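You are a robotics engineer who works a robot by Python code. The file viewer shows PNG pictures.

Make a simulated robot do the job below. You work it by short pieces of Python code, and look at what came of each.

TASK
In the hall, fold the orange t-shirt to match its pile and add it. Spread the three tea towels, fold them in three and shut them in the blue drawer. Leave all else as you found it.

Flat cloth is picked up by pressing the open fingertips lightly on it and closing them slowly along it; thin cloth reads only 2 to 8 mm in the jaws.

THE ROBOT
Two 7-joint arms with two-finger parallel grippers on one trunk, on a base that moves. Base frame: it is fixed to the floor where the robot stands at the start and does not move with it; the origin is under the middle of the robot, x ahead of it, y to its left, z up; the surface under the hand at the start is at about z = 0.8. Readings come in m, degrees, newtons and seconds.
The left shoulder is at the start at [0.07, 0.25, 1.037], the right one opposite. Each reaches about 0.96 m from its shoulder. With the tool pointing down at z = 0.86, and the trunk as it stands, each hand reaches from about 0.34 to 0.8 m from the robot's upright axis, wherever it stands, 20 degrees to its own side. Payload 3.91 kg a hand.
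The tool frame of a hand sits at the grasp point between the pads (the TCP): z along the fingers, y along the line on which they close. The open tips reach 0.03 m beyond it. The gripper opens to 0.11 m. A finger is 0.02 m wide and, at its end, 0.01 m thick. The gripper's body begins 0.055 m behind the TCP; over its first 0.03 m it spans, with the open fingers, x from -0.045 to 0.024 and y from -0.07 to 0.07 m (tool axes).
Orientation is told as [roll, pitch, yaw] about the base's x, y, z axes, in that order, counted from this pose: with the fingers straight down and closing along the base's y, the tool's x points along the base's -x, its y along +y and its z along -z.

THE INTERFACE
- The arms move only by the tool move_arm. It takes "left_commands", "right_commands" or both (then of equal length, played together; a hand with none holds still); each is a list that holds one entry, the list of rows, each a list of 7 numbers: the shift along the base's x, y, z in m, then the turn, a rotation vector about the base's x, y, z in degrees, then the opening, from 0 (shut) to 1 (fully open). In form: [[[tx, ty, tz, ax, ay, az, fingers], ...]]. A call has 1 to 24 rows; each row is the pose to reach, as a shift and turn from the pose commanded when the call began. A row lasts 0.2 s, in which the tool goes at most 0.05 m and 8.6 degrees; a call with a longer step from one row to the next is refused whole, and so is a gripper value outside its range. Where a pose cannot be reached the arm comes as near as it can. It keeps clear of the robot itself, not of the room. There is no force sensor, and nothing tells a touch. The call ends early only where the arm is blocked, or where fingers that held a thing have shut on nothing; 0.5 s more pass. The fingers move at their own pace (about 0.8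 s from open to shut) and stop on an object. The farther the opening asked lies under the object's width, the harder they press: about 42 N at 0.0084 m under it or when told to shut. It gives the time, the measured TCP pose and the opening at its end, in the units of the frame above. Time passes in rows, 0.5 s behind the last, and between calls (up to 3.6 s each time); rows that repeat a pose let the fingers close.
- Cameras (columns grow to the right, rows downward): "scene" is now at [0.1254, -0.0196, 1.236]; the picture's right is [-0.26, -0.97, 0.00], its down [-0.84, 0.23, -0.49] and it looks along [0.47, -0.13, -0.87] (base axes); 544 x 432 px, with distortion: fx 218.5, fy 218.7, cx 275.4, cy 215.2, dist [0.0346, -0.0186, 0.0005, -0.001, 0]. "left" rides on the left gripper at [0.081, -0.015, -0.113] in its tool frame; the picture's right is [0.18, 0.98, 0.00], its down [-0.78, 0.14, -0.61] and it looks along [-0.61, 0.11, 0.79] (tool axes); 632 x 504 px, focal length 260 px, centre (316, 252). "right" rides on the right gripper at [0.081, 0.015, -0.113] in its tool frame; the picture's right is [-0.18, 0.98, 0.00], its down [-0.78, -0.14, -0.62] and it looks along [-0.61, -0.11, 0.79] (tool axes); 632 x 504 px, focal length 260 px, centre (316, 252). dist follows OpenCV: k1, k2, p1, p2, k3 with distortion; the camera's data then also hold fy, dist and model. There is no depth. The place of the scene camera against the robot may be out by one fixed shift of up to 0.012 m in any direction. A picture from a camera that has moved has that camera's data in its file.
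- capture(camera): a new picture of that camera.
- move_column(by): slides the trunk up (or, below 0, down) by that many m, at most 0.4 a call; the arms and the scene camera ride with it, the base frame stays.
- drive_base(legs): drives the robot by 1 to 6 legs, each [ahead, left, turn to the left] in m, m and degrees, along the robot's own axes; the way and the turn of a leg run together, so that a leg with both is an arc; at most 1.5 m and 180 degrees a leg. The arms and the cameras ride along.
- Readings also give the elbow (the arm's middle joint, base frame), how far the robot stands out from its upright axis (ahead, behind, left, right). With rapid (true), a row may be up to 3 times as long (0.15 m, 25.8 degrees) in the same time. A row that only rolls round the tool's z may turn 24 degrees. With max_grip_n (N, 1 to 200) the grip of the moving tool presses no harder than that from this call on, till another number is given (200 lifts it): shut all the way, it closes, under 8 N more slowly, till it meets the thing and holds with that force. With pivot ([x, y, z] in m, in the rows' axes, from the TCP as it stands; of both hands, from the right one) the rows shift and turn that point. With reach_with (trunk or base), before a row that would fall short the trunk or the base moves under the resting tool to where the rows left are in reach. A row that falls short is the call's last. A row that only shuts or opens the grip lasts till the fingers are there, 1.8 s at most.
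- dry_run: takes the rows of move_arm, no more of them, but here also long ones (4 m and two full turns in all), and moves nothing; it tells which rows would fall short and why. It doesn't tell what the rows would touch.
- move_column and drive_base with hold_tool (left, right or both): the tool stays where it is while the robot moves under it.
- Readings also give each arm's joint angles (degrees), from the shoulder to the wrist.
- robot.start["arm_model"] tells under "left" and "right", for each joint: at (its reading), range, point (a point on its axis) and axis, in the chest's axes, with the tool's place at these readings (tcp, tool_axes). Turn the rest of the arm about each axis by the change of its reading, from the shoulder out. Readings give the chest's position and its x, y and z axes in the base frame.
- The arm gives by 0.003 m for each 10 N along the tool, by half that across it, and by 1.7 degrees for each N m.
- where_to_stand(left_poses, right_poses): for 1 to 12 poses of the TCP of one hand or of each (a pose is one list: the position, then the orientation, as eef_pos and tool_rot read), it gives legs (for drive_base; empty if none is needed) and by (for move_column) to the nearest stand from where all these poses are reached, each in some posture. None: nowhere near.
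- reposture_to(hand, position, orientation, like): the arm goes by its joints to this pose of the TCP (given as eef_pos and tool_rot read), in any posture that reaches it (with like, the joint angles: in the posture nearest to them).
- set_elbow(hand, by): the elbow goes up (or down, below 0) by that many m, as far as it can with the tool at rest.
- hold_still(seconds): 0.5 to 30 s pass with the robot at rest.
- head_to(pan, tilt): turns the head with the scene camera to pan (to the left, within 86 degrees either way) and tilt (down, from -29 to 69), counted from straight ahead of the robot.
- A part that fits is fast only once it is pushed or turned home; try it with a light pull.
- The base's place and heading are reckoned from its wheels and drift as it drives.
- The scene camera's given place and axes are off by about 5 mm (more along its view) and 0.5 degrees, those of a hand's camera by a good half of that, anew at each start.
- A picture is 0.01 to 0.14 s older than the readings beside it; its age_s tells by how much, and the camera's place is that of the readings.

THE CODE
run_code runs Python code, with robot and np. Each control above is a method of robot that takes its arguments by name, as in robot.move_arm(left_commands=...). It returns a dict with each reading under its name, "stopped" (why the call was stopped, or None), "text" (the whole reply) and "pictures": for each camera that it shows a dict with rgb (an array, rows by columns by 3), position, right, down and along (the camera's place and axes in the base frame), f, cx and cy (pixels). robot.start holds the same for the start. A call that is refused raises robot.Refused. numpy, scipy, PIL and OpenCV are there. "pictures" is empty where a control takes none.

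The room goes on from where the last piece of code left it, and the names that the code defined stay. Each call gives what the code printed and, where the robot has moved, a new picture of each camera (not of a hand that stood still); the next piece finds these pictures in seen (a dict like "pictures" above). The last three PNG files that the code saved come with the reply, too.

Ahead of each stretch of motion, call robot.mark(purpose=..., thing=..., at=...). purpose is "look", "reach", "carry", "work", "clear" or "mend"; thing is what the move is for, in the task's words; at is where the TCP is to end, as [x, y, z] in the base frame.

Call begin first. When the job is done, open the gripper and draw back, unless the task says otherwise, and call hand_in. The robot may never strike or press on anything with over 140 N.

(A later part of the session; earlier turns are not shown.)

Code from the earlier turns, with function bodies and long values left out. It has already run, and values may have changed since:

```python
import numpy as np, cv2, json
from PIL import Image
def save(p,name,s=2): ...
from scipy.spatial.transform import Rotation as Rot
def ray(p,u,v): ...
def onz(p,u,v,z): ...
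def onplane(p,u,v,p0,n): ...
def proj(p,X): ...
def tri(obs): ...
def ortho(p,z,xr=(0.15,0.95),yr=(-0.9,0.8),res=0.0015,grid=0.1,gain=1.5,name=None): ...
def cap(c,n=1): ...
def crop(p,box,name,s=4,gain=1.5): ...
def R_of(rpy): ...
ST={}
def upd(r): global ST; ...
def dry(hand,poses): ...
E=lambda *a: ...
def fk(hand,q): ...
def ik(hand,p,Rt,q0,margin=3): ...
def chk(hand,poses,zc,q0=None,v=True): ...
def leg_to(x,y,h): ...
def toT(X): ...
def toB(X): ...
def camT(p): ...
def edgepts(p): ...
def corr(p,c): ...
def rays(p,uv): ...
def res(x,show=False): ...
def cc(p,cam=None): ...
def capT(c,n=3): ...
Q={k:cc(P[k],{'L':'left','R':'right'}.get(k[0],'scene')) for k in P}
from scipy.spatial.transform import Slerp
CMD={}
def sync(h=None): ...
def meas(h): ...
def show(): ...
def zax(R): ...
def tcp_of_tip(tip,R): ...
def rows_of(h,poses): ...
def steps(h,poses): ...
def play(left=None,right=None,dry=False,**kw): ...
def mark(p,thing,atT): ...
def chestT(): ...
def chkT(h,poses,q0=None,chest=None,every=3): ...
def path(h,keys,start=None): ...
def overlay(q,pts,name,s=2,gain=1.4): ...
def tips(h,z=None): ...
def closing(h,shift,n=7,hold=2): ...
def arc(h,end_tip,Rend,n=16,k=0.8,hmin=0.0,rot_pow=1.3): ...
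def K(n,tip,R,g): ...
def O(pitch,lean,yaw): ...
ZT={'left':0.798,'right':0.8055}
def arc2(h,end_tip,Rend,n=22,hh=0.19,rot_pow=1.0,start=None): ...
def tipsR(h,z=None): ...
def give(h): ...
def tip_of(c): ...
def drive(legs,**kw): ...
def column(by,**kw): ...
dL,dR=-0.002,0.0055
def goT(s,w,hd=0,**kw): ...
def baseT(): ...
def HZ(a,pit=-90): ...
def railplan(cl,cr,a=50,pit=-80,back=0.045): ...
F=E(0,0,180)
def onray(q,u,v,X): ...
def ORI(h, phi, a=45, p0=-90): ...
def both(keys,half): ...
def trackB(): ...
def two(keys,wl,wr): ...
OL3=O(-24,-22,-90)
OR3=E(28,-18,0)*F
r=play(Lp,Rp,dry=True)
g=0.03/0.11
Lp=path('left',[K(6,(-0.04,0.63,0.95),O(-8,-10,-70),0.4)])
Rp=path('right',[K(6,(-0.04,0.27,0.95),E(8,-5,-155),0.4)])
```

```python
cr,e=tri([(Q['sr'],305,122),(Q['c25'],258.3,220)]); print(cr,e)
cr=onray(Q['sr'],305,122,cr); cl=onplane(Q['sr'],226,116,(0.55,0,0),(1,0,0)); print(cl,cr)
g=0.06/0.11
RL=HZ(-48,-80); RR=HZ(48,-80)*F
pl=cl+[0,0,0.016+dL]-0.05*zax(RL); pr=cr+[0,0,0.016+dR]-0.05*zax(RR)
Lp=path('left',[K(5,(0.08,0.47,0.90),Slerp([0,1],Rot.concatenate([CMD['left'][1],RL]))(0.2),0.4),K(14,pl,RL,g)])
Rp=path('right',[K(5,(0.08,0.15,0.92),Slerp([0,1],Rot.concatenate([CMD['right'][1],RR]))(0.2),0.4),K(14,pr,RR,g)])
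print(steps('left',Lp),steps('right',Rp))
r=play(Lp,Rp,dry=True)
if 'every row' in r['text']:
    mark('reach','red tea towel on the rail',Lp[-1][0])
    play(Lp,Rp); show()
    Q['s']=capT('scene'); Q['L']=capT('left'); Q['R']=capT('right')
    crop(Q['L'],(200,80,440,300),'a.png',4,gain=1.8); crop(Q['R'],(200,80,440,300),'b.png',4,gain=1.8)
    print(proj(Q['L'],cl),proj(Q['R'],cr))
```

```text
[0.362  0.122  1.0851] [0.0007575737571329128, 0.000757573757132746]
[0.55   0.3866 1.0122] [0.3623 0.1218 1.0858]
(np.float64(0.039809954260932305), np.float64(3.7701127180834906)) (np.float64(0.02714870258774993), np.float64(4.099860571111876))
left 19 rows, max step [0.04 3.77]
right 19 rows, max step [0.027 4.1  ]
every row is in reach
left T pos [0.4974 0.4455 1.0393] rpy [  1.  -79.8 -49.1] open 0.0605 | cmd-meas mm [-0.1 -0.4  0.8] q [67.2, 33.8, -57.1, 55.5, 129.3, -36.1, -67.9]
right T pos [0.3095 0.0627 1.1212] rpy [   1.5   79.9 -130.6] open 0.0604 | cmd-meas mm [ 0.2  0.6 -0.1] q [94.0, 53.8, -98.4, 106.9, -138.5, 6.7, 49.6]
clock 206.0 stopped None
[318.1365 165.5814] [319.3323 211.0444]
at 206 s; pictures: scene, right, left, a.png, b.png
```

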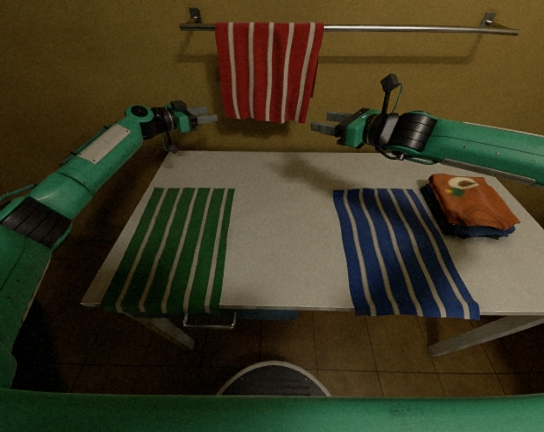

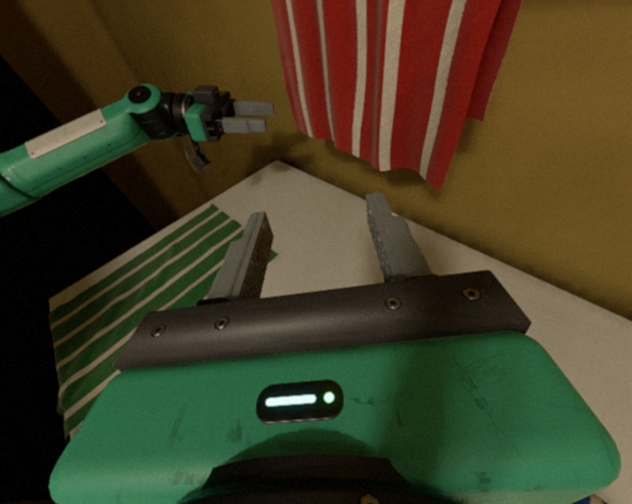

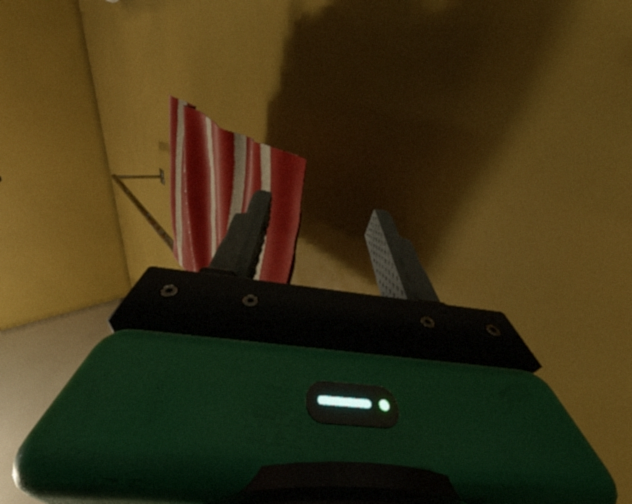

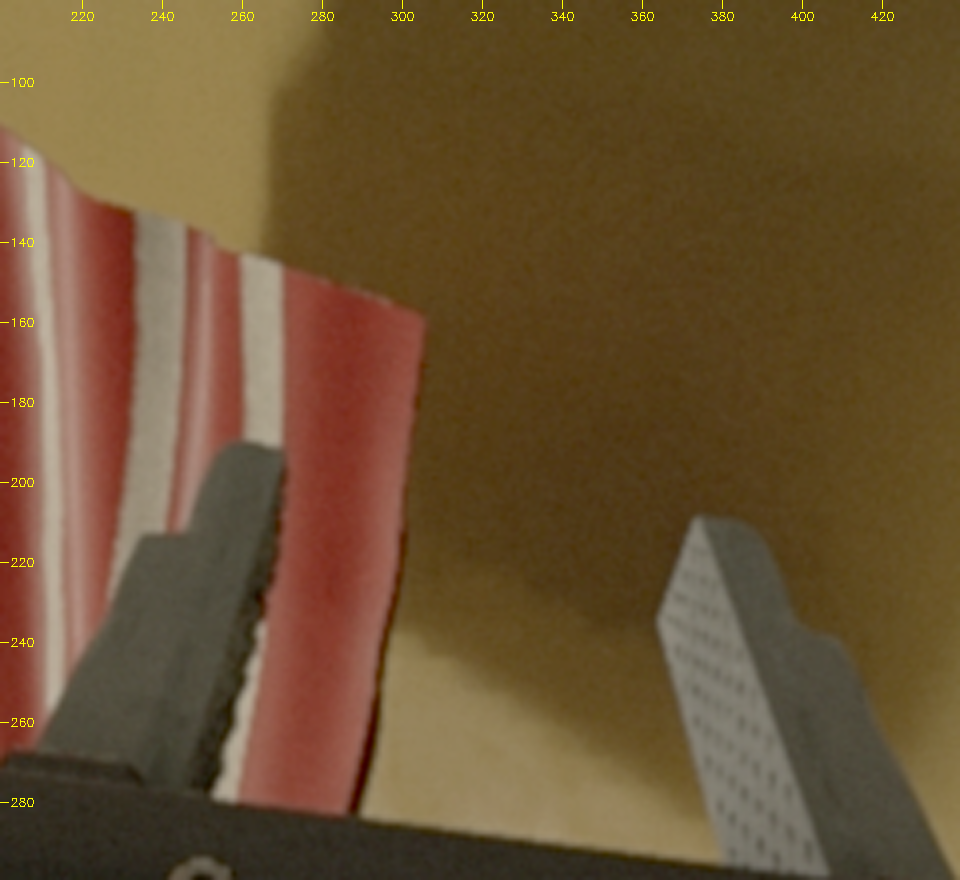

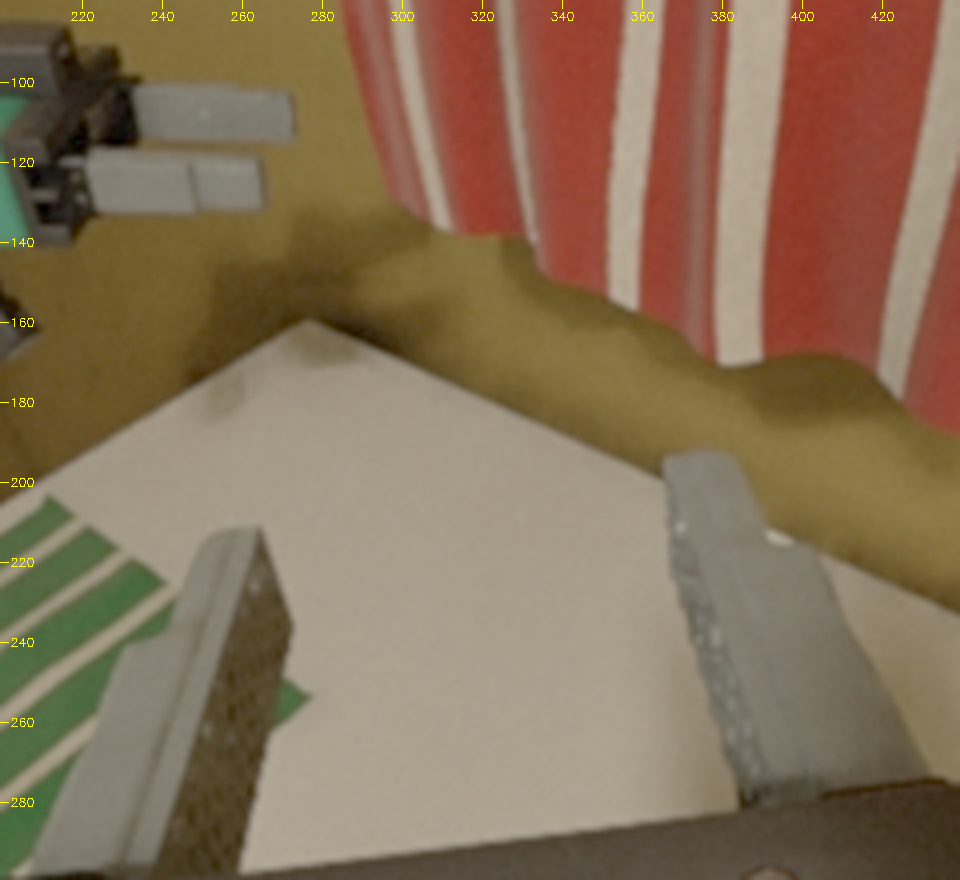

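```python
cr,e=tri([(Q['R'],441,188),(Q['s'],305,122)]); print(cr,e, tri([(Q['R'],441,188),(Q['L'],171,97)]))
cl,e=tri([(Q['L'],305.5,158.5),(Q['s'],226,116)]); print(cl,e, tri([(Q['R'],298,130),(Q['L'],305.5,158.5)]))
cl=onray(Q['L'],305.5,158.5,cl); cr=onray(Q['R'],441,188,cr); print(cl,cr)
assert abs(cr[0]-0.54)<0.04 and abs(cl[0]-0.54)<0.04
pl=cl+[0,0,0.013]; pr=cr+[0,0,0.014]
Lp=path('left',[K(8,pl-0.04*zax(RL),RL,g),K(5,pl+0.028*zax(RL),RL,g)]); Rp=path('right',[K(8,pr-0.04*zax(RR),RR,g),K(5,pr+0.028*zax(RR),RR,g)])
chkT('right',Rp,every=4)
r=play(Lp,Rp,dry=True)
if 'every row' in r['text']:
    play(Lp,Rp); show()
```

```text
[0.5437 0.0998 1.0026] [0.005314704094743898, 0.005314704094743747] (array([0.5455, 0.1017, 0.9987]), [0.007076547011187632, 0.00707654701118768])
[0.5436 0.3817 1.0127] [0.004666507193811295, 0.004666507193810894] (array([0.5465, 0.38  , 1.0185]), [0.009858329136632156, 0.009858329136632262])
[0.5422 0.3796 1.0088] [0.5461 0.1018 1.0069]
right 0 [0.32 0.06 1.11] err 0.0 0.0 [  94.   52. -100.  103. -138.    4.   49.] elb [-0.05 -0.35  1.19]
right 4 [0.43 0.05 1.06] err 0.0 0.0 [  96.   39. -112.   78. -138.  -13.   54.] elb [ 0.01 -0.28  1.2 ]
right 8 [0.51 0.06 1.03] err 0.0 0.0 [  93.   26. -119.   53. -140.  -26.   63.] elb [ 0.06 -0.2   1.19]
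right 12 [0.54 0.1  1.02] err 0.0 0.0 [  90.   16. -121.   39. -141.  -29.   69.] elb [ 0.08 -0.14  1.17]
left 13 rows, max step [0.019 0.   ]
right 13 rows, max step [0.033 0.   ]
every row is in reach
left T pos [0.5411 0.3804 1.0208] rpy [ -0.4 -80.1 -47.7] open 0.0605 | cmd-meas mm [-0.2  0.7  1.3] q [70.1, 21.9, -56.8, 41.0, 130.2, -36.7, -73.9]
right T pos [0.5451 0.0998 1.0208] rpy [  -0.8   79.9 -133. ] open 0.0604 | cmd-meas mm [-0.3  0.6  0.4] q [91.2, 16.6, -121.6, 41.5, -139.4, -28.1, 67.5]
clock 209.8 stopped None
at 210 s; pictures: scene, right, left
```

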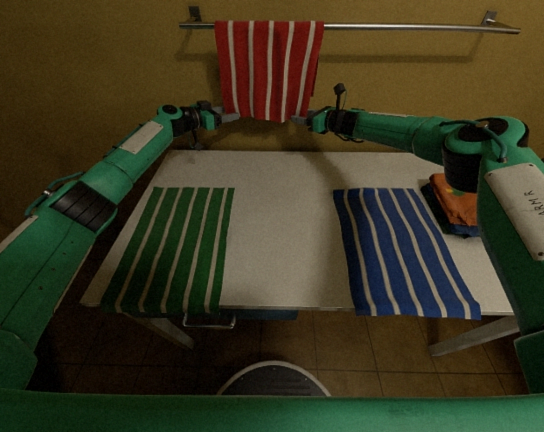

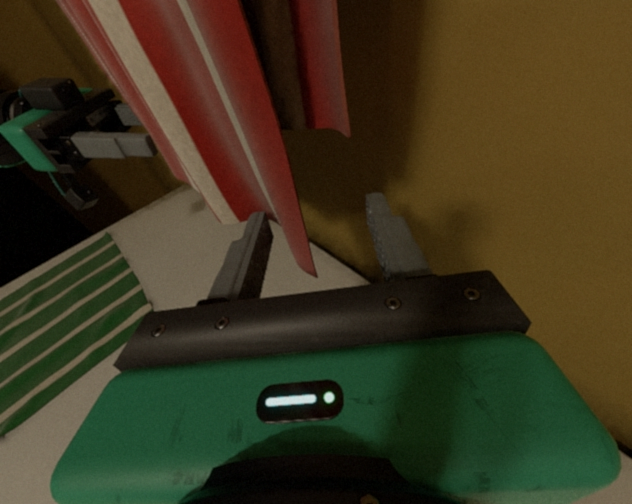

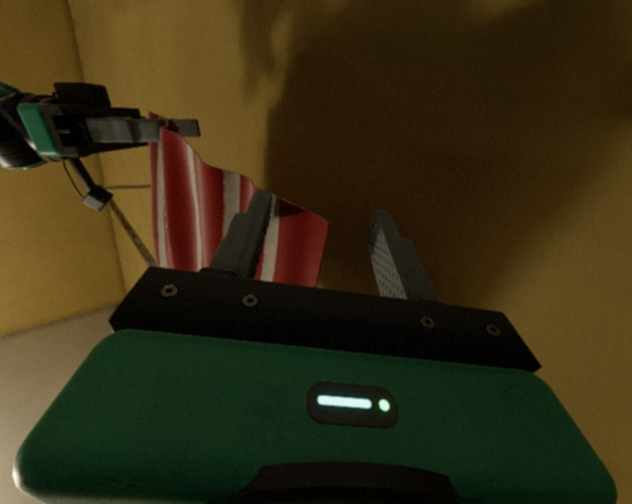

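```python
play(closing('left',(0,0,0.004),n=5,hold=1),closing('right',(0,0,0.002),n=5,hold=1)); show()
Lp,Rp=both([(8,0.36,0.225,1.13,28,46,0),(10,0.12,0.19,1.32,48,42,0)],0.124)
L2,R2=both([(8,0.36,0.225,1.13,28,46,0),(10,0.12,0.19,1.32,48,42,0),(11,0.47,0.175,1.31,48,42,0),(10,0.22,0.175,1.07,75,40,0),(10,-0.005,0.175,0.825,90,38,0)],0.124)
chkT('right',R2,every=6)
r=play(L2,R2,dry=True)
```

```text
left T pos [0.5414 0.3814 1.0253] rpy [  0.1 -79.9 -47.8] open 0.0022 | cmd-meas mm [-0.5 -0.4  0.8] q [70.5, 22.2, -57.3, 41.7, 129.5, -36.1, -72.6]
right T pos [0.545  0.1003 1.0235] rpy [   0.2   79.9 -131.9] open 0.0019 | cmd-meas mm [-0.2  0.1 -0.3] q [91.4, 16.7, -121.7, 41.7, -139.4, -28.1, 67.5]
clock 222.1 stopped None
right 0 [0.53 0.1  1.03] err 0.0 0.0 [  93.   19. -122.   47. -139.  -26.   69.] elb [ 0.08 -0.16  1.19]
right 6 [0.37 0.08 1.13] err 0.0 0.0 [ 117.   39. -128.   93. -132.   -6.   79.] elb [-0.01 -0.28  1.31]
right 11 [0.22 0.07 1.24] err 4.6 4.2 [ 149.   44. -144.  116. -161.   -4.  130.] elb [-0.14 -0.32  1.42]
right 12 [0.19 0.06 1.27] err 10.1 8.2 [ 153.   47. -144.  120. -161.   -4.  133.] elb [-0.16 -0.33  1.42]
right 13 [0.16 0.06 1.29] err 16.1 12.0 [ 157.   49. -144.  123. -161.   -4.  136.] elb [-0.18 -0.34  1.42]
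right 14 [0.14 0.05 1.31] err 22.2 15.4 [ 160.   50. -144.  125. -161.   -5.  139.] elb [-0.2  -0.35  1.42]
right 15 [0.12 0.05 1.33] err 27.8 18.3 [ 163.   51. -144.  125. -161.   -7.  143.] elb [-0.22 -0.35  1.42]
right 16 [0.11 0.05 1.34] err 32.2 20.4 [ 165.   51. -144.  125. -161.   -9.  146.] elb [-0.22 -0.35  1.42]
right 17 [0.11 0.05 1.34] err 35.0 21.9 [ 165.   51. -144.  125. -161.  -12.  148.] elb [-0.22 -0.35  1.42]
right 18 [0.11 0.04 1.34] err 34.0 21.8 [ 164.   51. -144.  123. -161.  -12.  147.] elb [-0.22 -0.35  1.42]
right 19 [0.14 0.04 1.34] err 30.5 21.1 [ 162.   50. -144.  120. -161.  -14.  146.] elb [-0.21 -0.35  1.42]
right 20 [0.17 0.04 1.34] err 25.7 19.9 [ 159.   48. -144.  115. -161.  -17.  146.] elb [-0.19 -0.33  1.43]
right 21 [0.21 0.04 1.34] err 20.4 18.2 [ 155.   44. -144.  108. -161.  -21.  145.] elb [-0.17 -0.32  1.44]
right 22 [0.26 0.04 1.34] err 15.5 16.3 [ 151.   40. -144.   99. -161.  -26.  145.] elb [-0.14 -0.3   1.44]
right 23 [0.3  0.03 1.34] err 11.4 14.5 [ 147.   36. -144.   90. -161.  -31.  146.] elb [-0.11 -0.27  1.44]
right 24 [0.35 0.03 1.34] err 8.3 12.9 [ 142.   32. -144.   80. -161.  -36.  146.] elb [-0.08 -0.25  1.44]
right 25 [0.39 0.03 1.34] err 6.1 11.6 [ 137.   28. -144.   69. -161.  -41.  147.] elb [-0.05 -0.22  1.43]
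right 26 [0.42 0.03 1.34] err 4.7 10.7 [ 133.   24. -144.   60. -161.  -46.  148.] elb [-0.03 -0.2   1.42]
right 27 [0.45 0.03 1.33] err 3.9 10.1 [ 130.   21. -144.   53. -161.  -49.  149.] elb [-0.01 -0.18  1.4 ]
right 28 [0.46 0.03 1.33] err 3.6 9.9 [ 128.   20. -144.   50. -161.  -51.  149.] elb [-0.   -0.17  1.4 ]
right 29 [0.45 0.03 1.33] err 4.1 11.0 [ 128.   21. -144.   50. -161.  -52.  151.] elb [ 0.   -0.18  1.4 ]
right 30 [0.44 0.03 1.31] err 4.9 12.2 [ 129.   22. -144.   54. -161.  -51.  152.] elb [-0.01 -0.19  1.4 ]
right 31 [0.42 0.03 1.29] err 6.2 13.3 [ 130.   25. -144.   61. -161.  -49.  152.] elb [-0.02 -0.2   1.4 ]
right 32 [0.39 0.03 1.27] err 8.0 14.6 [ 132.   28. -144.   69. -161.  -45.  151.] elb [-0.03 -0.22  1.4 ]
right 33 [0.36 0.03 1.24] err 10.3 15.9 [ 133.   31. -144.   77. -161.  -41.  151.] elb [-0.04 -0.24  1.4 ]
right 34 [0.33 0.03 1.21] err 13.0 17.2 [ 134.   35. -144.   86. -161.  -36.  150.] elb [-0.05 -0.26  1.39]
right 35 [0.3  0.03 1.18] err 16.0 18.4 [ 134.   38. -144.   93. -161.  -31.  148.] elb [-0.06 -0.28  1.38]
right 36 [0.27 0.03 1.15] err 19.2 19.4 [ 133.   42. -144.  100. -161.  -27.  147.] elb [-0.07 -0.3   1.37]
right 37 [0.24 0.03 1.12] err 22.3 20.3 [ 132.   44. -144.  106. -161.  -22.  146.] elb [-0.08 -0.32  1.36]
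right 38 [0.21 0.03 1.1 ] err 25.1 21.0 [ 130.   47. -144.  111. -161.  -18.  144.] elb [-0.08 -0.33  1.35]
right 39 [0.19 0.03 1.07] err 26.9 21.1 [ 128.   49. -144.  116. -161.  -13.  142.] elb [-0.08 -0.34  1.33]
right 40 [0.16 0.03 1.04] err 28.1 20.8 [ 126.   51. -144.  121. -161.   -8.  139.] elb [-0.09 -0.35  1.31]
right 41 [0.14 0.03 1.01] err 28.5 20.1 [ 123.   53. -144.  125. -161.   -2.  137.] elb [-0.09 -0.36  1.3 ]
right 42 [0.11 0.03 0.98] err 0.0 0.0 [ 107.   61. -117.  124.  -71.   38.   46.] elb [-0.11 -0.39  1.23]
right 48 [-0.01  0.03  0.85] err 0.0 0.0 [  95.   63. -129.  132.  -93.   28.   59.] elb [-0.11 -0.39  1.18]
left 49 rows, max step [0.048 2.809]
right 49 rows, max step [0.048 2.809]
right hand would fall short: row 7, 8, 9, 10, 11, 12, 13, 14, 15, 16, 17, 18, 19, 20, 21, 22, 23, 24 (row 7: joint 3, 5 at its end (1 is at the shoulder); short by 0.09 m and 5.0 degrees; another posture of the arm reaches the last pose; with reach_with the robot looks for a place from which the rows are in reach)
at 222 s; pictures: scene, right, left
```

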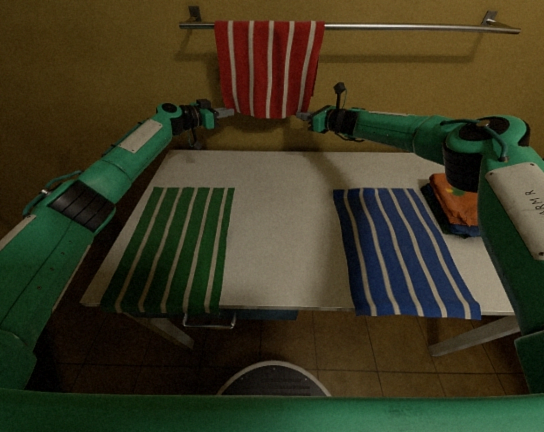

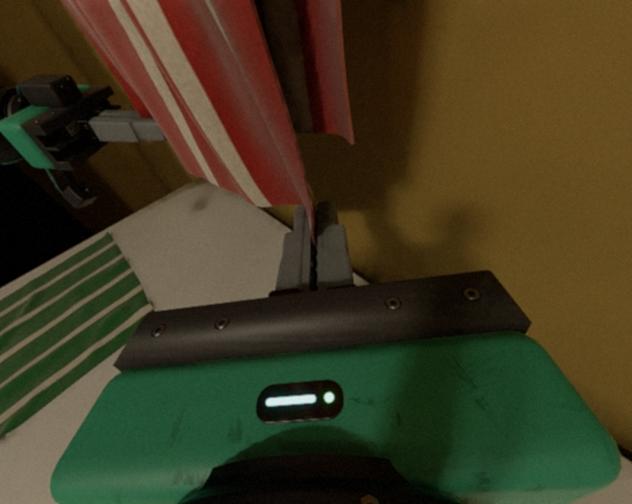

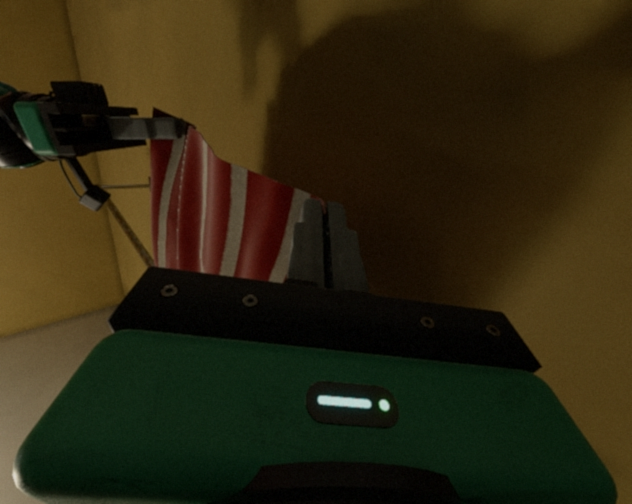

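```python
def rpath(k1,k2,half=0.124):
    keys=[(8,0.36,0.225,1.13)+k1,(10,0.12,0.19,1.32)+k2,(11,0.47,0.175,1.31)+k2,(10,0.22,0.175,1.07,75,40),(10,-0.005,0.175,0.825,90,38)]
    return path('right',[K(n,(s,w-half,z+dR),ORI('right',phi,a),0) for n,s,w,z,phi,a in keys])
for k1,k2 in [((45,46),(60,42)),((35,30),(55,35)),((20,60),(48,50)),((40,58),(60,48)),((15,35),(48,42)),((28,65),(48,55)),((50,35),(62,40))]:
    R2=rpath(k1,k2); idx=list(range(0,18))+[22,28,34,39,44,48]
    r=robot.dry_run(right_commands=[rows_of('right',[R2[i] for i in idx])]); print(k1,k2,round(steps('right',R2)[1],1),r['text'][:150])
```

```text
(45, 46) (60, 42) 4.9 right hand would fall short: row 10, 11, 12, 13, 14, 15, 16, 17, 18, 19, 20, 21, 22, 23, 24 (row 10: joint 3, 5 at its end (1 is at the shoulder); sho
(35, 30) (55, 35) 4.1 every row is in reach
(20, 60) (48, 50) 3.0 right hand would fall short: row 14, 15, 16, 17, 18, 19, 20, 21, 22, 23, 24 (row 14: joint 3, 5 at its end (1 is at the shoulder); short by 0.02 m and
(40, 58) (60, 48) 4.5 right hand would fall short: row 13, 14, 15, 16, 17, 18, 19, 20, 21, 22, 23, 24 (row 13: joint 3, 5 at its end (1 is at the shoulder); short by 0.041 
(15, 35) (48, 42) 3.4 every row is in reach
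(28, 65) (48, 55) 3.7 right hand would fall short: row 15, 16, 17, 18, 19, 21, 22, 23, 24 (row 15: joint 3, 5 at its end (1 is at the shoulder); short by 0.034 m and 3.0 de
(50, 35) (62, 40) 5.6 right hand would fall short: row 7, 8, 9, 10, 11, 12, 13, 14, 15, 16, 17, 18, 19, 20, 21, 22, 23, 24 (row 7: joint 3, 5 at its end (1 is at the should
at 222 s; pictures: scene
```

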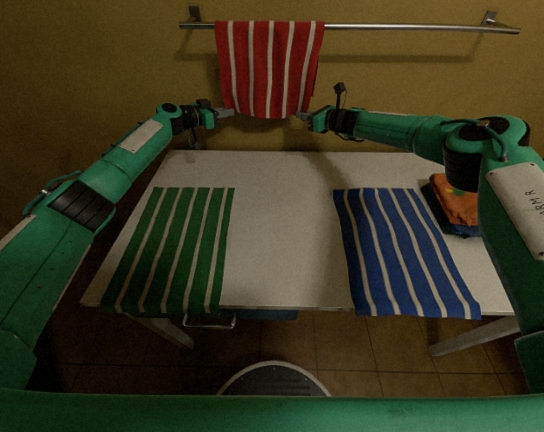

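```python
R2=rpath((20,32),(50,40)); idx=list(range(0,18))+[22,28,34,39,44,48]
r=robot.dry_run(right_commands=[rows_of('right',[R2[i] for i in idx])]); print(r['text'][:100])
if 'every row' in r['text']:
    mark('carry','red tea towel: off the rail, to be spread on the table',(0.12,0.31,1.33))
    play(Lp,R2[:18]); show()
    Q['s']=capT('scene',1)
    for h in('left','right'): print(tip_of(CMD[h]))
```

```text
every row is in reach
left T pos [0.1045 0.334  1.3348] rpy [-41.9 -42.2   0.2] open 0.0022 | cmd-meas mm [ 0.6  0.1 -0.2] q [137.8, 57.7, -99.4, 121.2, 113.7, -48.2, 53.1]
right T pos [0.1044 0.047  1.3433] rpy [ -39.8   39.9 -179.7] open 0.0019 | cmd-meas mm [ 0.9 -0.3 -0.2] q [123.0, 59.5, -79.8, 119.0, -69.1, 61.6, 54.4]
clock 226.7 stopped None
[0.12  0.314 1.318]
[0.12   0.066  1.3255]
at 227 s; pictures: scene, right, left
```

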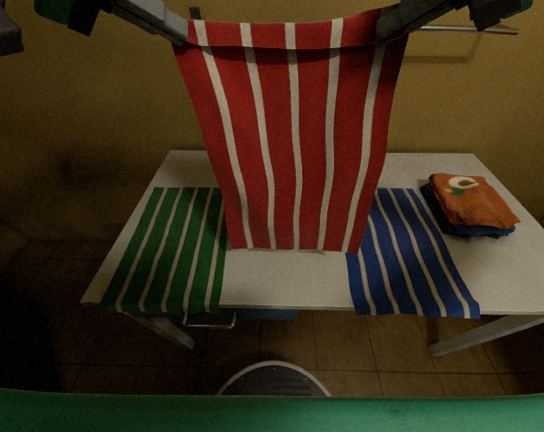

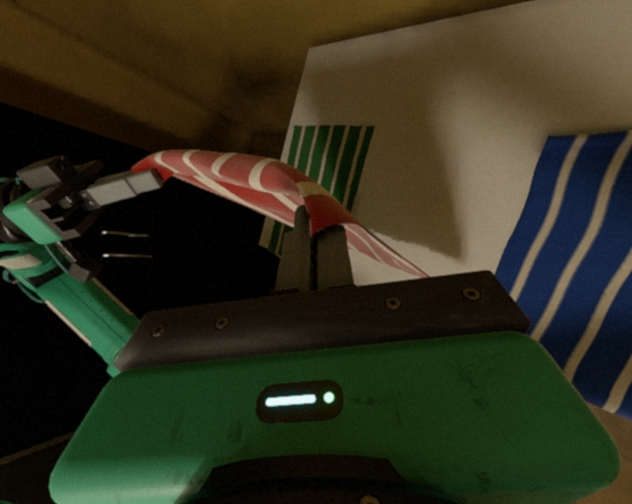

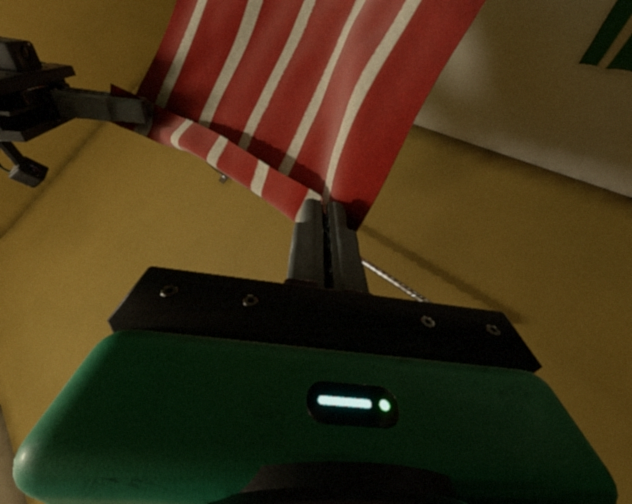

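```python
Q['s']=capT('scene',2); crop(Q['s'],(210,200,380,280),'b.png',6)
for z in(0.83,0.85,0.87,0.89):
    a=onz(Q['s'],232,248,z); b=onz(Q['s'],357,252,z); print(z,a.round(3),b.round(3),round(np.linalg.norm(a-b),3))
```

```text
0.83 [0.106 0.33  0.83 ] [ 0.096 -0.037  0.83 ] 0.367
0.85 [0.093 0.325 0.85 ] [ 0.084 -0.028  0.85 ] 0.354
0.87 [0.081 0.321 0.87 ] [ 0.072 -0.02   0.87 ] 0.34
0.89 [0.068 0.316 0.89 ] [ 0.06  -0.011  0.89 ] 0.327
at 231 s; pictures: b.png
```

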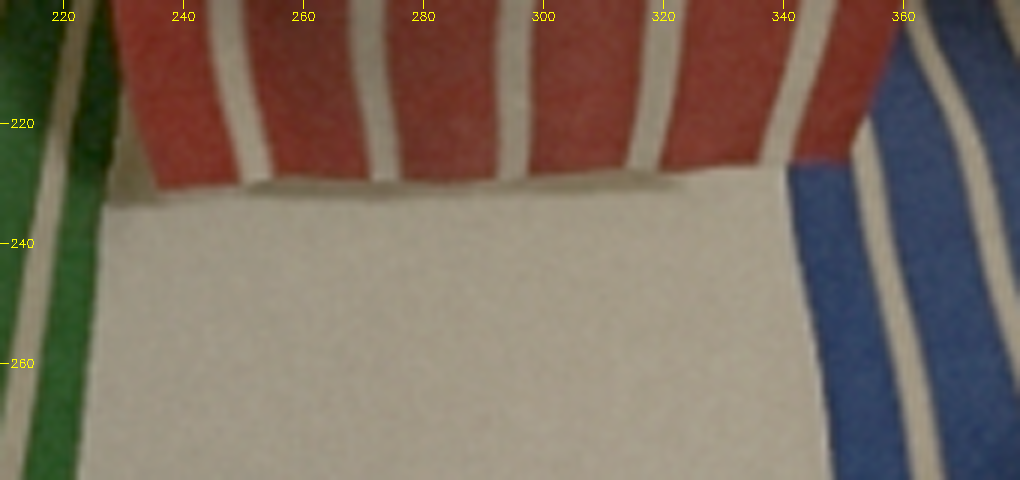

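```python
def redbottom(q):
    im=q['rgb'].astype(float); m=(im[...,0]>2.2*im[...,1])&(im[...,0]>50); m[:, :200]=0; m[:,400:]=0
    ys,xs=np.nonzero(m); i=np.argmax(ys-0.5*xs); j=np.argmax(ys+0.5*xs); return (xs[i],ys[i]),(xs[j],ys[j])
print(redbottom(Q['s']),redbottom(capT('scene',1)))
for z in(0.85,0.87,0.89,0.91):
    a=onz(Q['s'],235.5,231,z); b=onz(Q['s'],351.5,226.5,z); print(z,a.round(3),b.round(3),round(np.linalg.norm(a-b),3))
```

```text
((np.int64(236), np.int64(230)), (np.int64(350), np.int64(226))) ((np.int64(237), np.int64(230)), (np.int64(349), np.int64(226)))
0.85 [0.153 0.323 0.85 ] [ 0.174 -0.032  0.85 ] 0.356
0.87 [0.138 0.318 0.87 ] [ 0.158 -0.024  0.87 ] 0.343
0.89 [0.124 0.314 0.89 ] [ 0.143 -0.015  0.89 ] 0.33
0.91 [0.109 0.309 0.91 ] [ 0.128 -0.007  0.91 ] 0.316
at 231 s; pictures: none, as the robot has not moved
```

```python
def both2(keys,half,dzr,dsr=0):
    return (path('left',[K(n,(s,w+half,z+dL),ORI('left',phi,a),0) for n,s,w,z,phi,a in keys]),path('right',[K(n,(s+dsr,w-half,z+dR+dzr),ORI('right',phi,a),0) for n,s,w,z,phi,a in keys]))
Lp,Rp=both2([(15,0.47,0.183,1.295,50,42)],0.126,-0.017)
r=play(Lp,Rp,dry=True)
if 'every row' in r['text']:
    mark('work','red tea towel: spread it on the table',(0.0,0.32,0.85))
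    play(Lp,Rp); show()
```

```text
left 15 rows, max step [0.031 0.133]
right 15 rows, max step [0.031 0.133]
every row is in reach
left T pos [0.4567 0.3285 1.3099] rpy [-41.8 -40.1   0. ] open 0.0022 | cmd-meas mm [-1.   0.5  0.2] q [111.1, 24.1, -92.1, 50.2, 126.9, -57.9, 7.5]
right T pos [0.4557 0.0366 1.3011] rpy [-42.1  39.9 179.6] open 0.0019 | cmd-meas mm [-0.   0.3 -0.5] q [105.1, 27.9, -79.2, 51.6, -63.7, 63.1, 8.1]
clock 235.3 stopped None
at 235 s; pictures: scene, right, left
```

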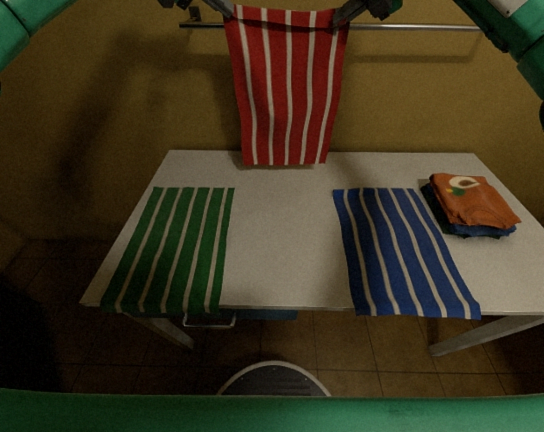

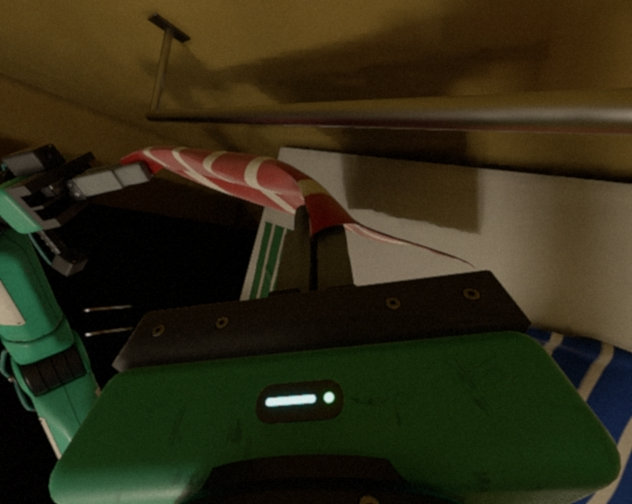

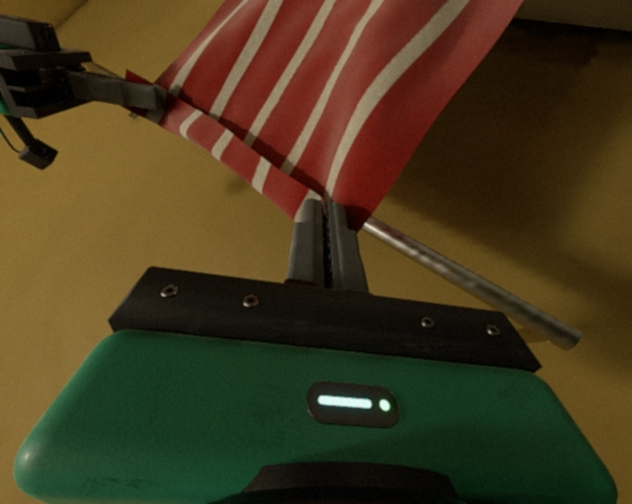

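```python
Q['s']=capT('scene',2); Q['R']=capT('right',2); crop(Q['s'],(200,110,380,220),'b.png',6); crop(Q['R'],(200,80,560,300),'a.png',3)
a,b=redbottom(Q['s']); print(a,b)
for z in(0.83,0.85,0.87,0.89): print(z,onz(Q['s'],*a,z).round(3),onz(Q['s'],*b,z).round(3))
```

```text
(np.int64(244), np.int64(164)) (np.int64(324), np.int64(161))
0.83 [0.512 0.336 0.83 ] [0.536 0.001 0.83 ]
0.85 [0.485 0.331 0.85 ] [0.508 0.008 0.85 ]
0.87 [0.458 0.326 0.87 ] [0.48  0.015 0.87 ]
0.89 [0.431 0.321 0.89 ] [0.453 0.022 0.89 ]
at 237 s; pictures: b.png, a.png
```

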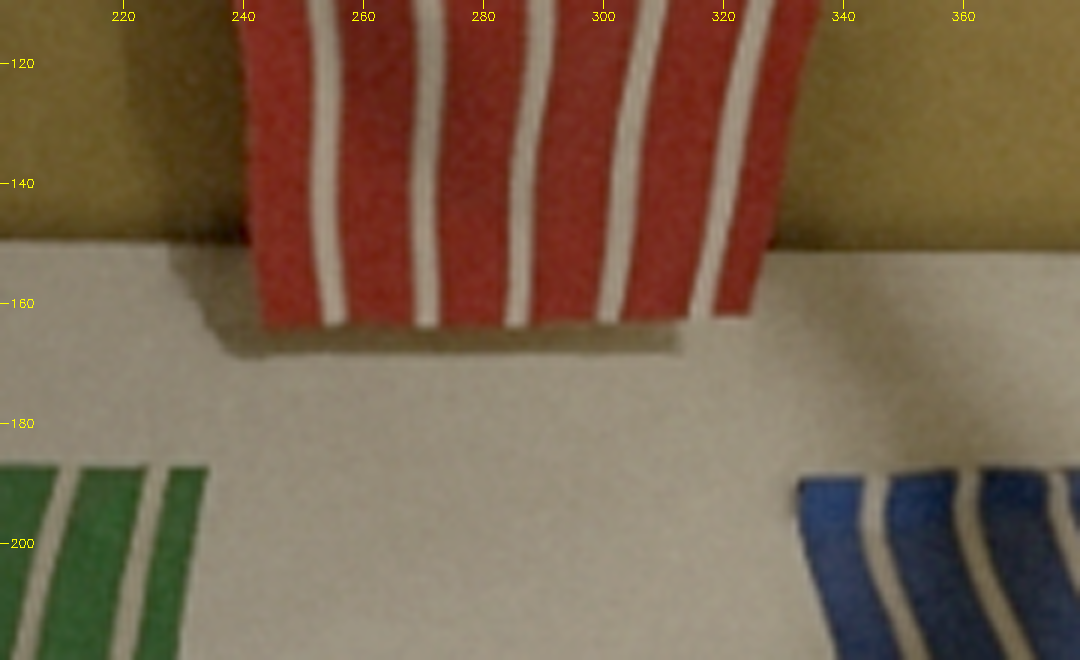

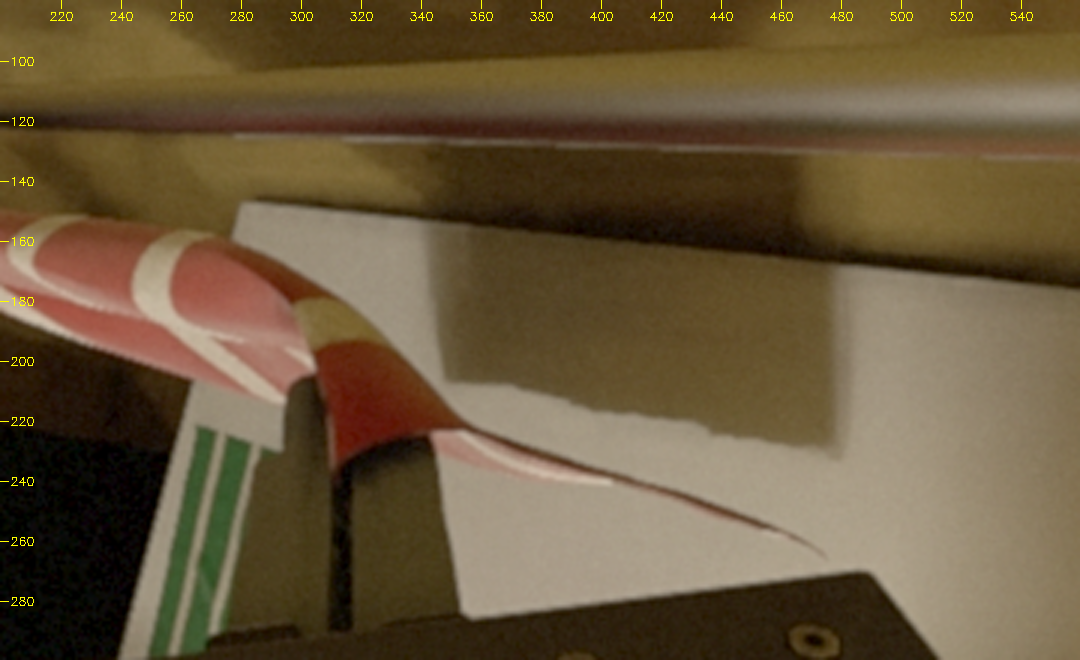

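```python
Lp=path('left',[K(n,(s,w+0.128,z+dL),ORI('left',phi,a),0) for n,s,w,z,phi,a in [(5,0.395,0.187,1.215,56,42),(5,0.26,0.184,1.09,70,40),(7,0.11,0.18,0.94,85,39),(6,-0.006,0.177,0.819,90,37)]])
Rp=path('right',[K(n,(s,w-0.128,z+dR),ORI('right',phi,a),0) for n,s,w,z,phi,a in [(5,0.395,0.187,1.198,56,42),(5,0.262,0.184,1.076,70,40),(7,0.118,0.18,0.934,85,39),(6,0.004,0.177,0.819,90,37)]])
r=play(Lp,Rp,dry=True)
if 'every row' in r['text']:
    play(Lp,Rp); show()
    Q['s']=capT('scene'); ortho(Q['s'],0.802,xr=(-0.1,0.55),yr=(-0.4,0.8),res=0.0012,grid=0.05,name='c.png',gain=1.8);
```

```text
left 23 rows, max step [0.039 2.828]
right 23 rows, max step [0.038 2.828]
every row is in reach
left T pos [-0.0061  0.3231  0.8413] rpy [-36.8   0.2  -0.2] open 0.0022 | cmd-meas mm [ 0.1 -0.  -0.3] q [89.4, 53.3, -124.8, 131.4, 72.7, -28.2, 77.9]
right T pos [0.0032 0.031  0.8486] rpy [ -37.3   -0.1 -179.9] open 0.0019 | cmd-meas mm [ 0.8 -0.1 -0.1] q [78.4, 65.6, -110.1, 130.6, -94.7, 36.7, 57.7]
clock 241.7 stopped None
at 242 s; pictures: scene, right, left, c.png
```

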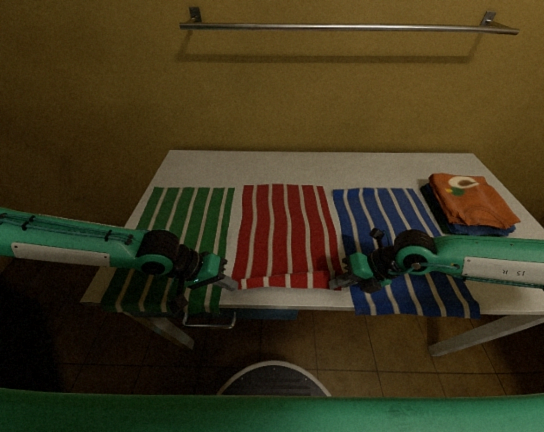

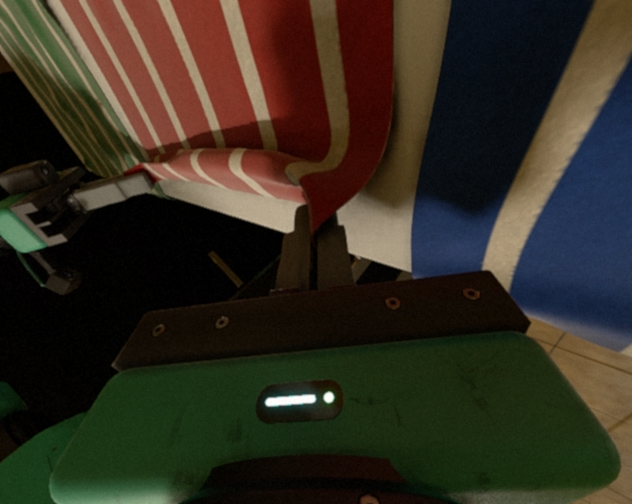

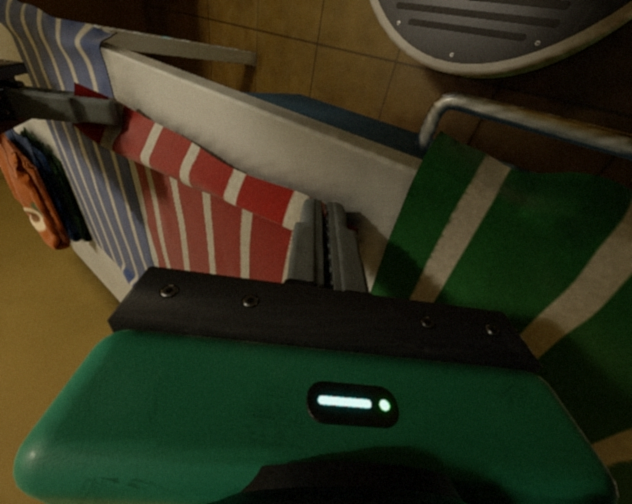

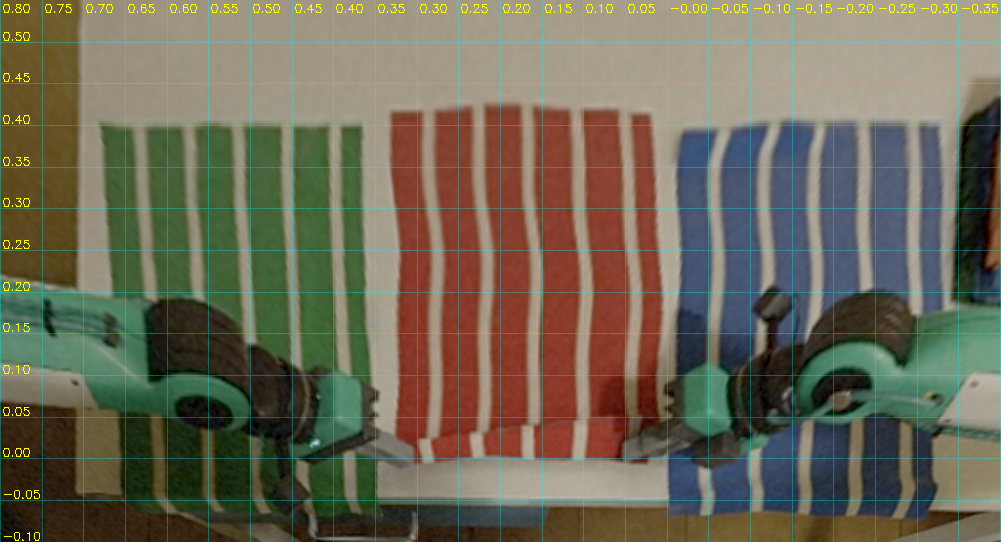

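```python
g=0.022/0.11
OL,OR_=ORI('left',90,37),ORI('right',90,37)
Lp=path('left',[K(3,(-0.024,0.306,0.818+dL),OL,0),K(2,(-0.026,0.307,0.818+dL),OL,g),K(4,(-0.028,0.342,0.852+dL),OL,g),K(5,(-0.0,0.35,0.93),E(-18,0,-25),0.3)])
Rp=path('right',[K(3,(-0.02,0.047,0.818+dR),OR_,0),K(2,(-0.022,0.046,0.818+dR),OR_,g),K(4,(-0.024,0.011,0.852+dR),OR_,g),K(5,(-0.0,0.0,0.93),E(18,0,0)*E(0,0,-155),0.3)])
print(steps('left',Lp),steps('right',Rp))
r=play(Lp,Rp,dry=True)
if 'every row' in r['text']:
    mark('clear','red tea towel',Lp[-1][0])
    play(Lp,Rp); show()
    Q['s']=Q['s3t']=capT('scene',4); ortho(Q['s'],0.802,xr=(-0.1,0.55),yr=(-0.4,0.8),res=0.0012,grid=0.05,name='c.png',gain=1.8);
    crop(Q['s'],(320,170,440,230),'a.png',8)
```

```text
(np.float64(0.02296978233154189), np.float64(6.2617693146791185)) (np.float64(0.02026627833494156), np.float64(6.2617693146791185))
left 14 rows, max step [0.023 6.262]
right 14 rows, max step [0.02  6.262]
every row is in reach
left T pos [0.0041 0.3582 0.9581] rpy [-17.8  -0.  -25. ] open 0.0328 | cmd-meas mm [-0.2  0.2  0.4] q [108.2, 51.5, -117.2, 133.5, 101.4, -59.0, 49.3]
right T pos [-0.0004 -0.01    0.9593] rpy [ -16.4    7.5 -156.1] open 0.0331 | cmd-meas mm [ 0.4  0.8 -0.8] q [96.0, 67.6, -103.5, 138.8, -88.5, 66.1, 44.7]
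clock 245.9 stopped None
at 246 s; pictures: scene, right, left, c.png, a.png
```

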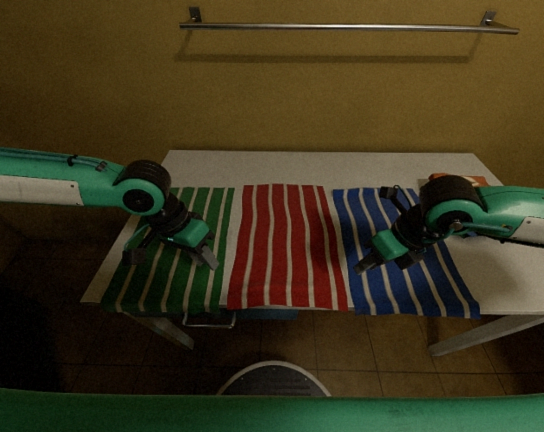

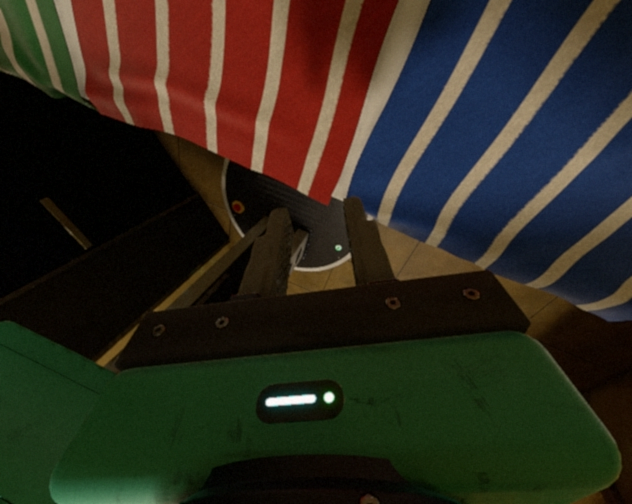

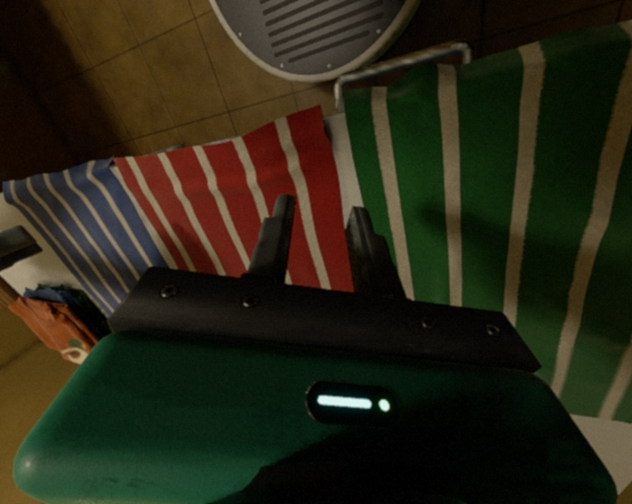

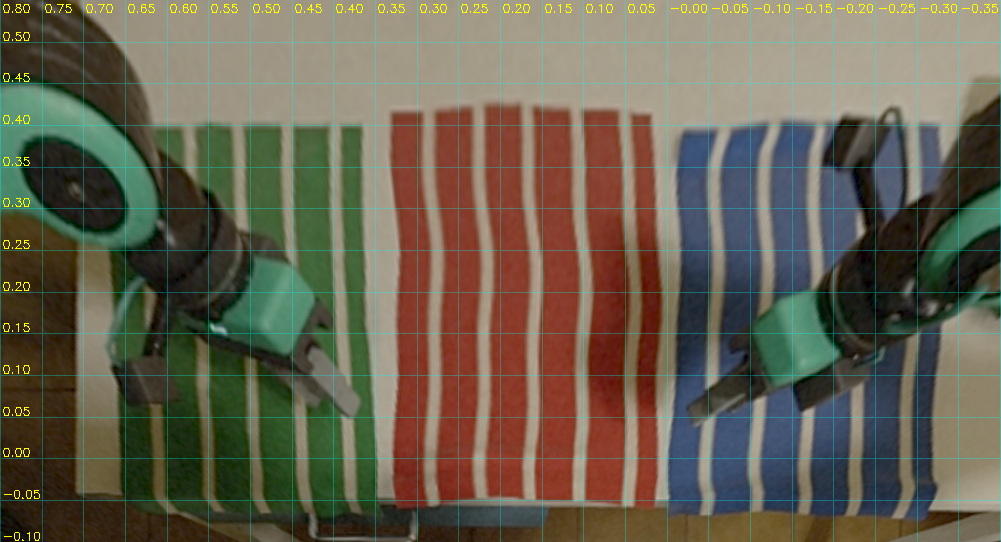

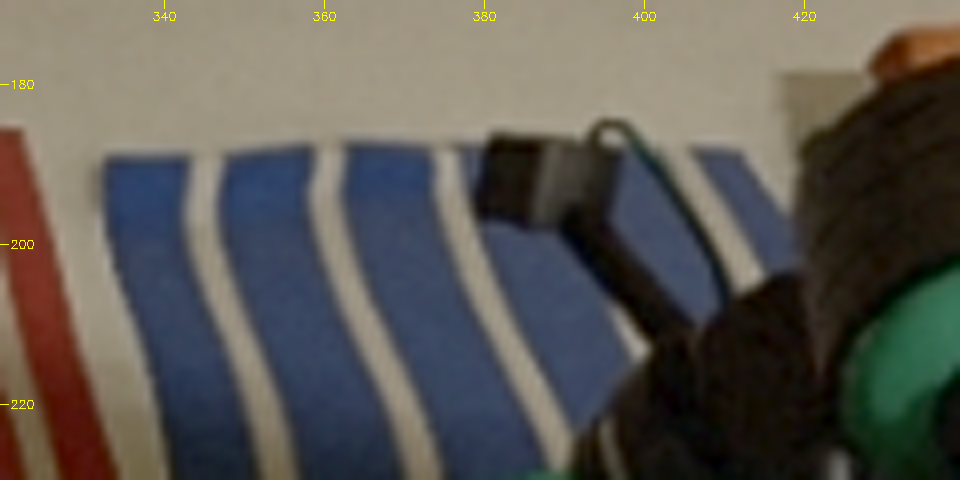

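```python
Y=O(0,0,-90)
G=0.031/0.11
def hover(pl,pr,n=9,hz=0.02,RL=Y,RR=Y,via=None):
    Lk=[K(n,(pl[0],pl[1],ZT['left']+hz),RL,G)]; Rk=[K(n,(pr[0],pr[1],ZT['right']+hz),RR,G)]
    if via: Lk=via[0]+Lk; Rk=via[1]+Rk
    return path('left',Lk),path('right',Rk)
def handview(name='a.png',xr=None,yr=None):
    Q['L']=capT('left',2); Q['R']=capT('right',2); ims=[]
    for h,k in(('left','L'),('right','R')):
        p,R=meas(h); t=p+0.03*zax(R)
        im=ortho(Q[k],ZT[h]+0.001,xr=(t[0]-0.07,t[0]+0.07),yr=(t[1]-0.08,t[1]+0.08),res=0.0003,grid=0.02,gain=2.0)
        for X in tipsR(h):
            c=(int((t[1]+0.08-X[1])/0.0003),int((t[0]+0.07-X[0])/0.0003)); cv2.drawMarker(im,c,(255,0,255),cv2.MARKER_CROSS,16,2)
        ims.append(im[:466,:533])
    Image.fromarray(np.hstack(ims)).save(name)
Lp,Rp=hover((-0.028,0.306),(-0.028,0.034),n=10)
print(steps('left',Lp),steps('right',Rp))
r=play(Lp,Rp,dry=True)
if 'every row' in r['text']:
    mark('reach','red tea towel: near corners',Lp[-1][0])
    play(Lp,Rp); show(); handview(); print(toT(ST['left_elbow']))
```

```text
(np.float64(0.016649489841532472), np.float64(6.71820537245612)) (np.float64(0.015172312887296896), np.float64(6.718205372456124))
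left 10 rows, max step [0.017 6.718]
right 10 rows, max step [0.015 6.718]
every row is in reach
left T pos [-0.0275  0.3057  0.8473] rpy [  0.1   0.2 -90. ] open 0.0328 | cmd-meas mm [-0.5  0.3  0.7] q [98.9, 26.7, -125.7, 133.0, 72.9, -61.9, 18.0]
right T pos [-0.0288  0.0336  0.8564] rpy [  0.1   0.  -90. ] open 0.0301 | cmd-meas mm [ 0.8  0.4 -0.9] q [88.5, 45.4, -115.0, 137.7, -110.8, 73.7, 5.6]
clock 248.3 stopped None
[0.0489 0.6185 1.2198]
at 248 s; pictures: scene, right, left, a.png
```

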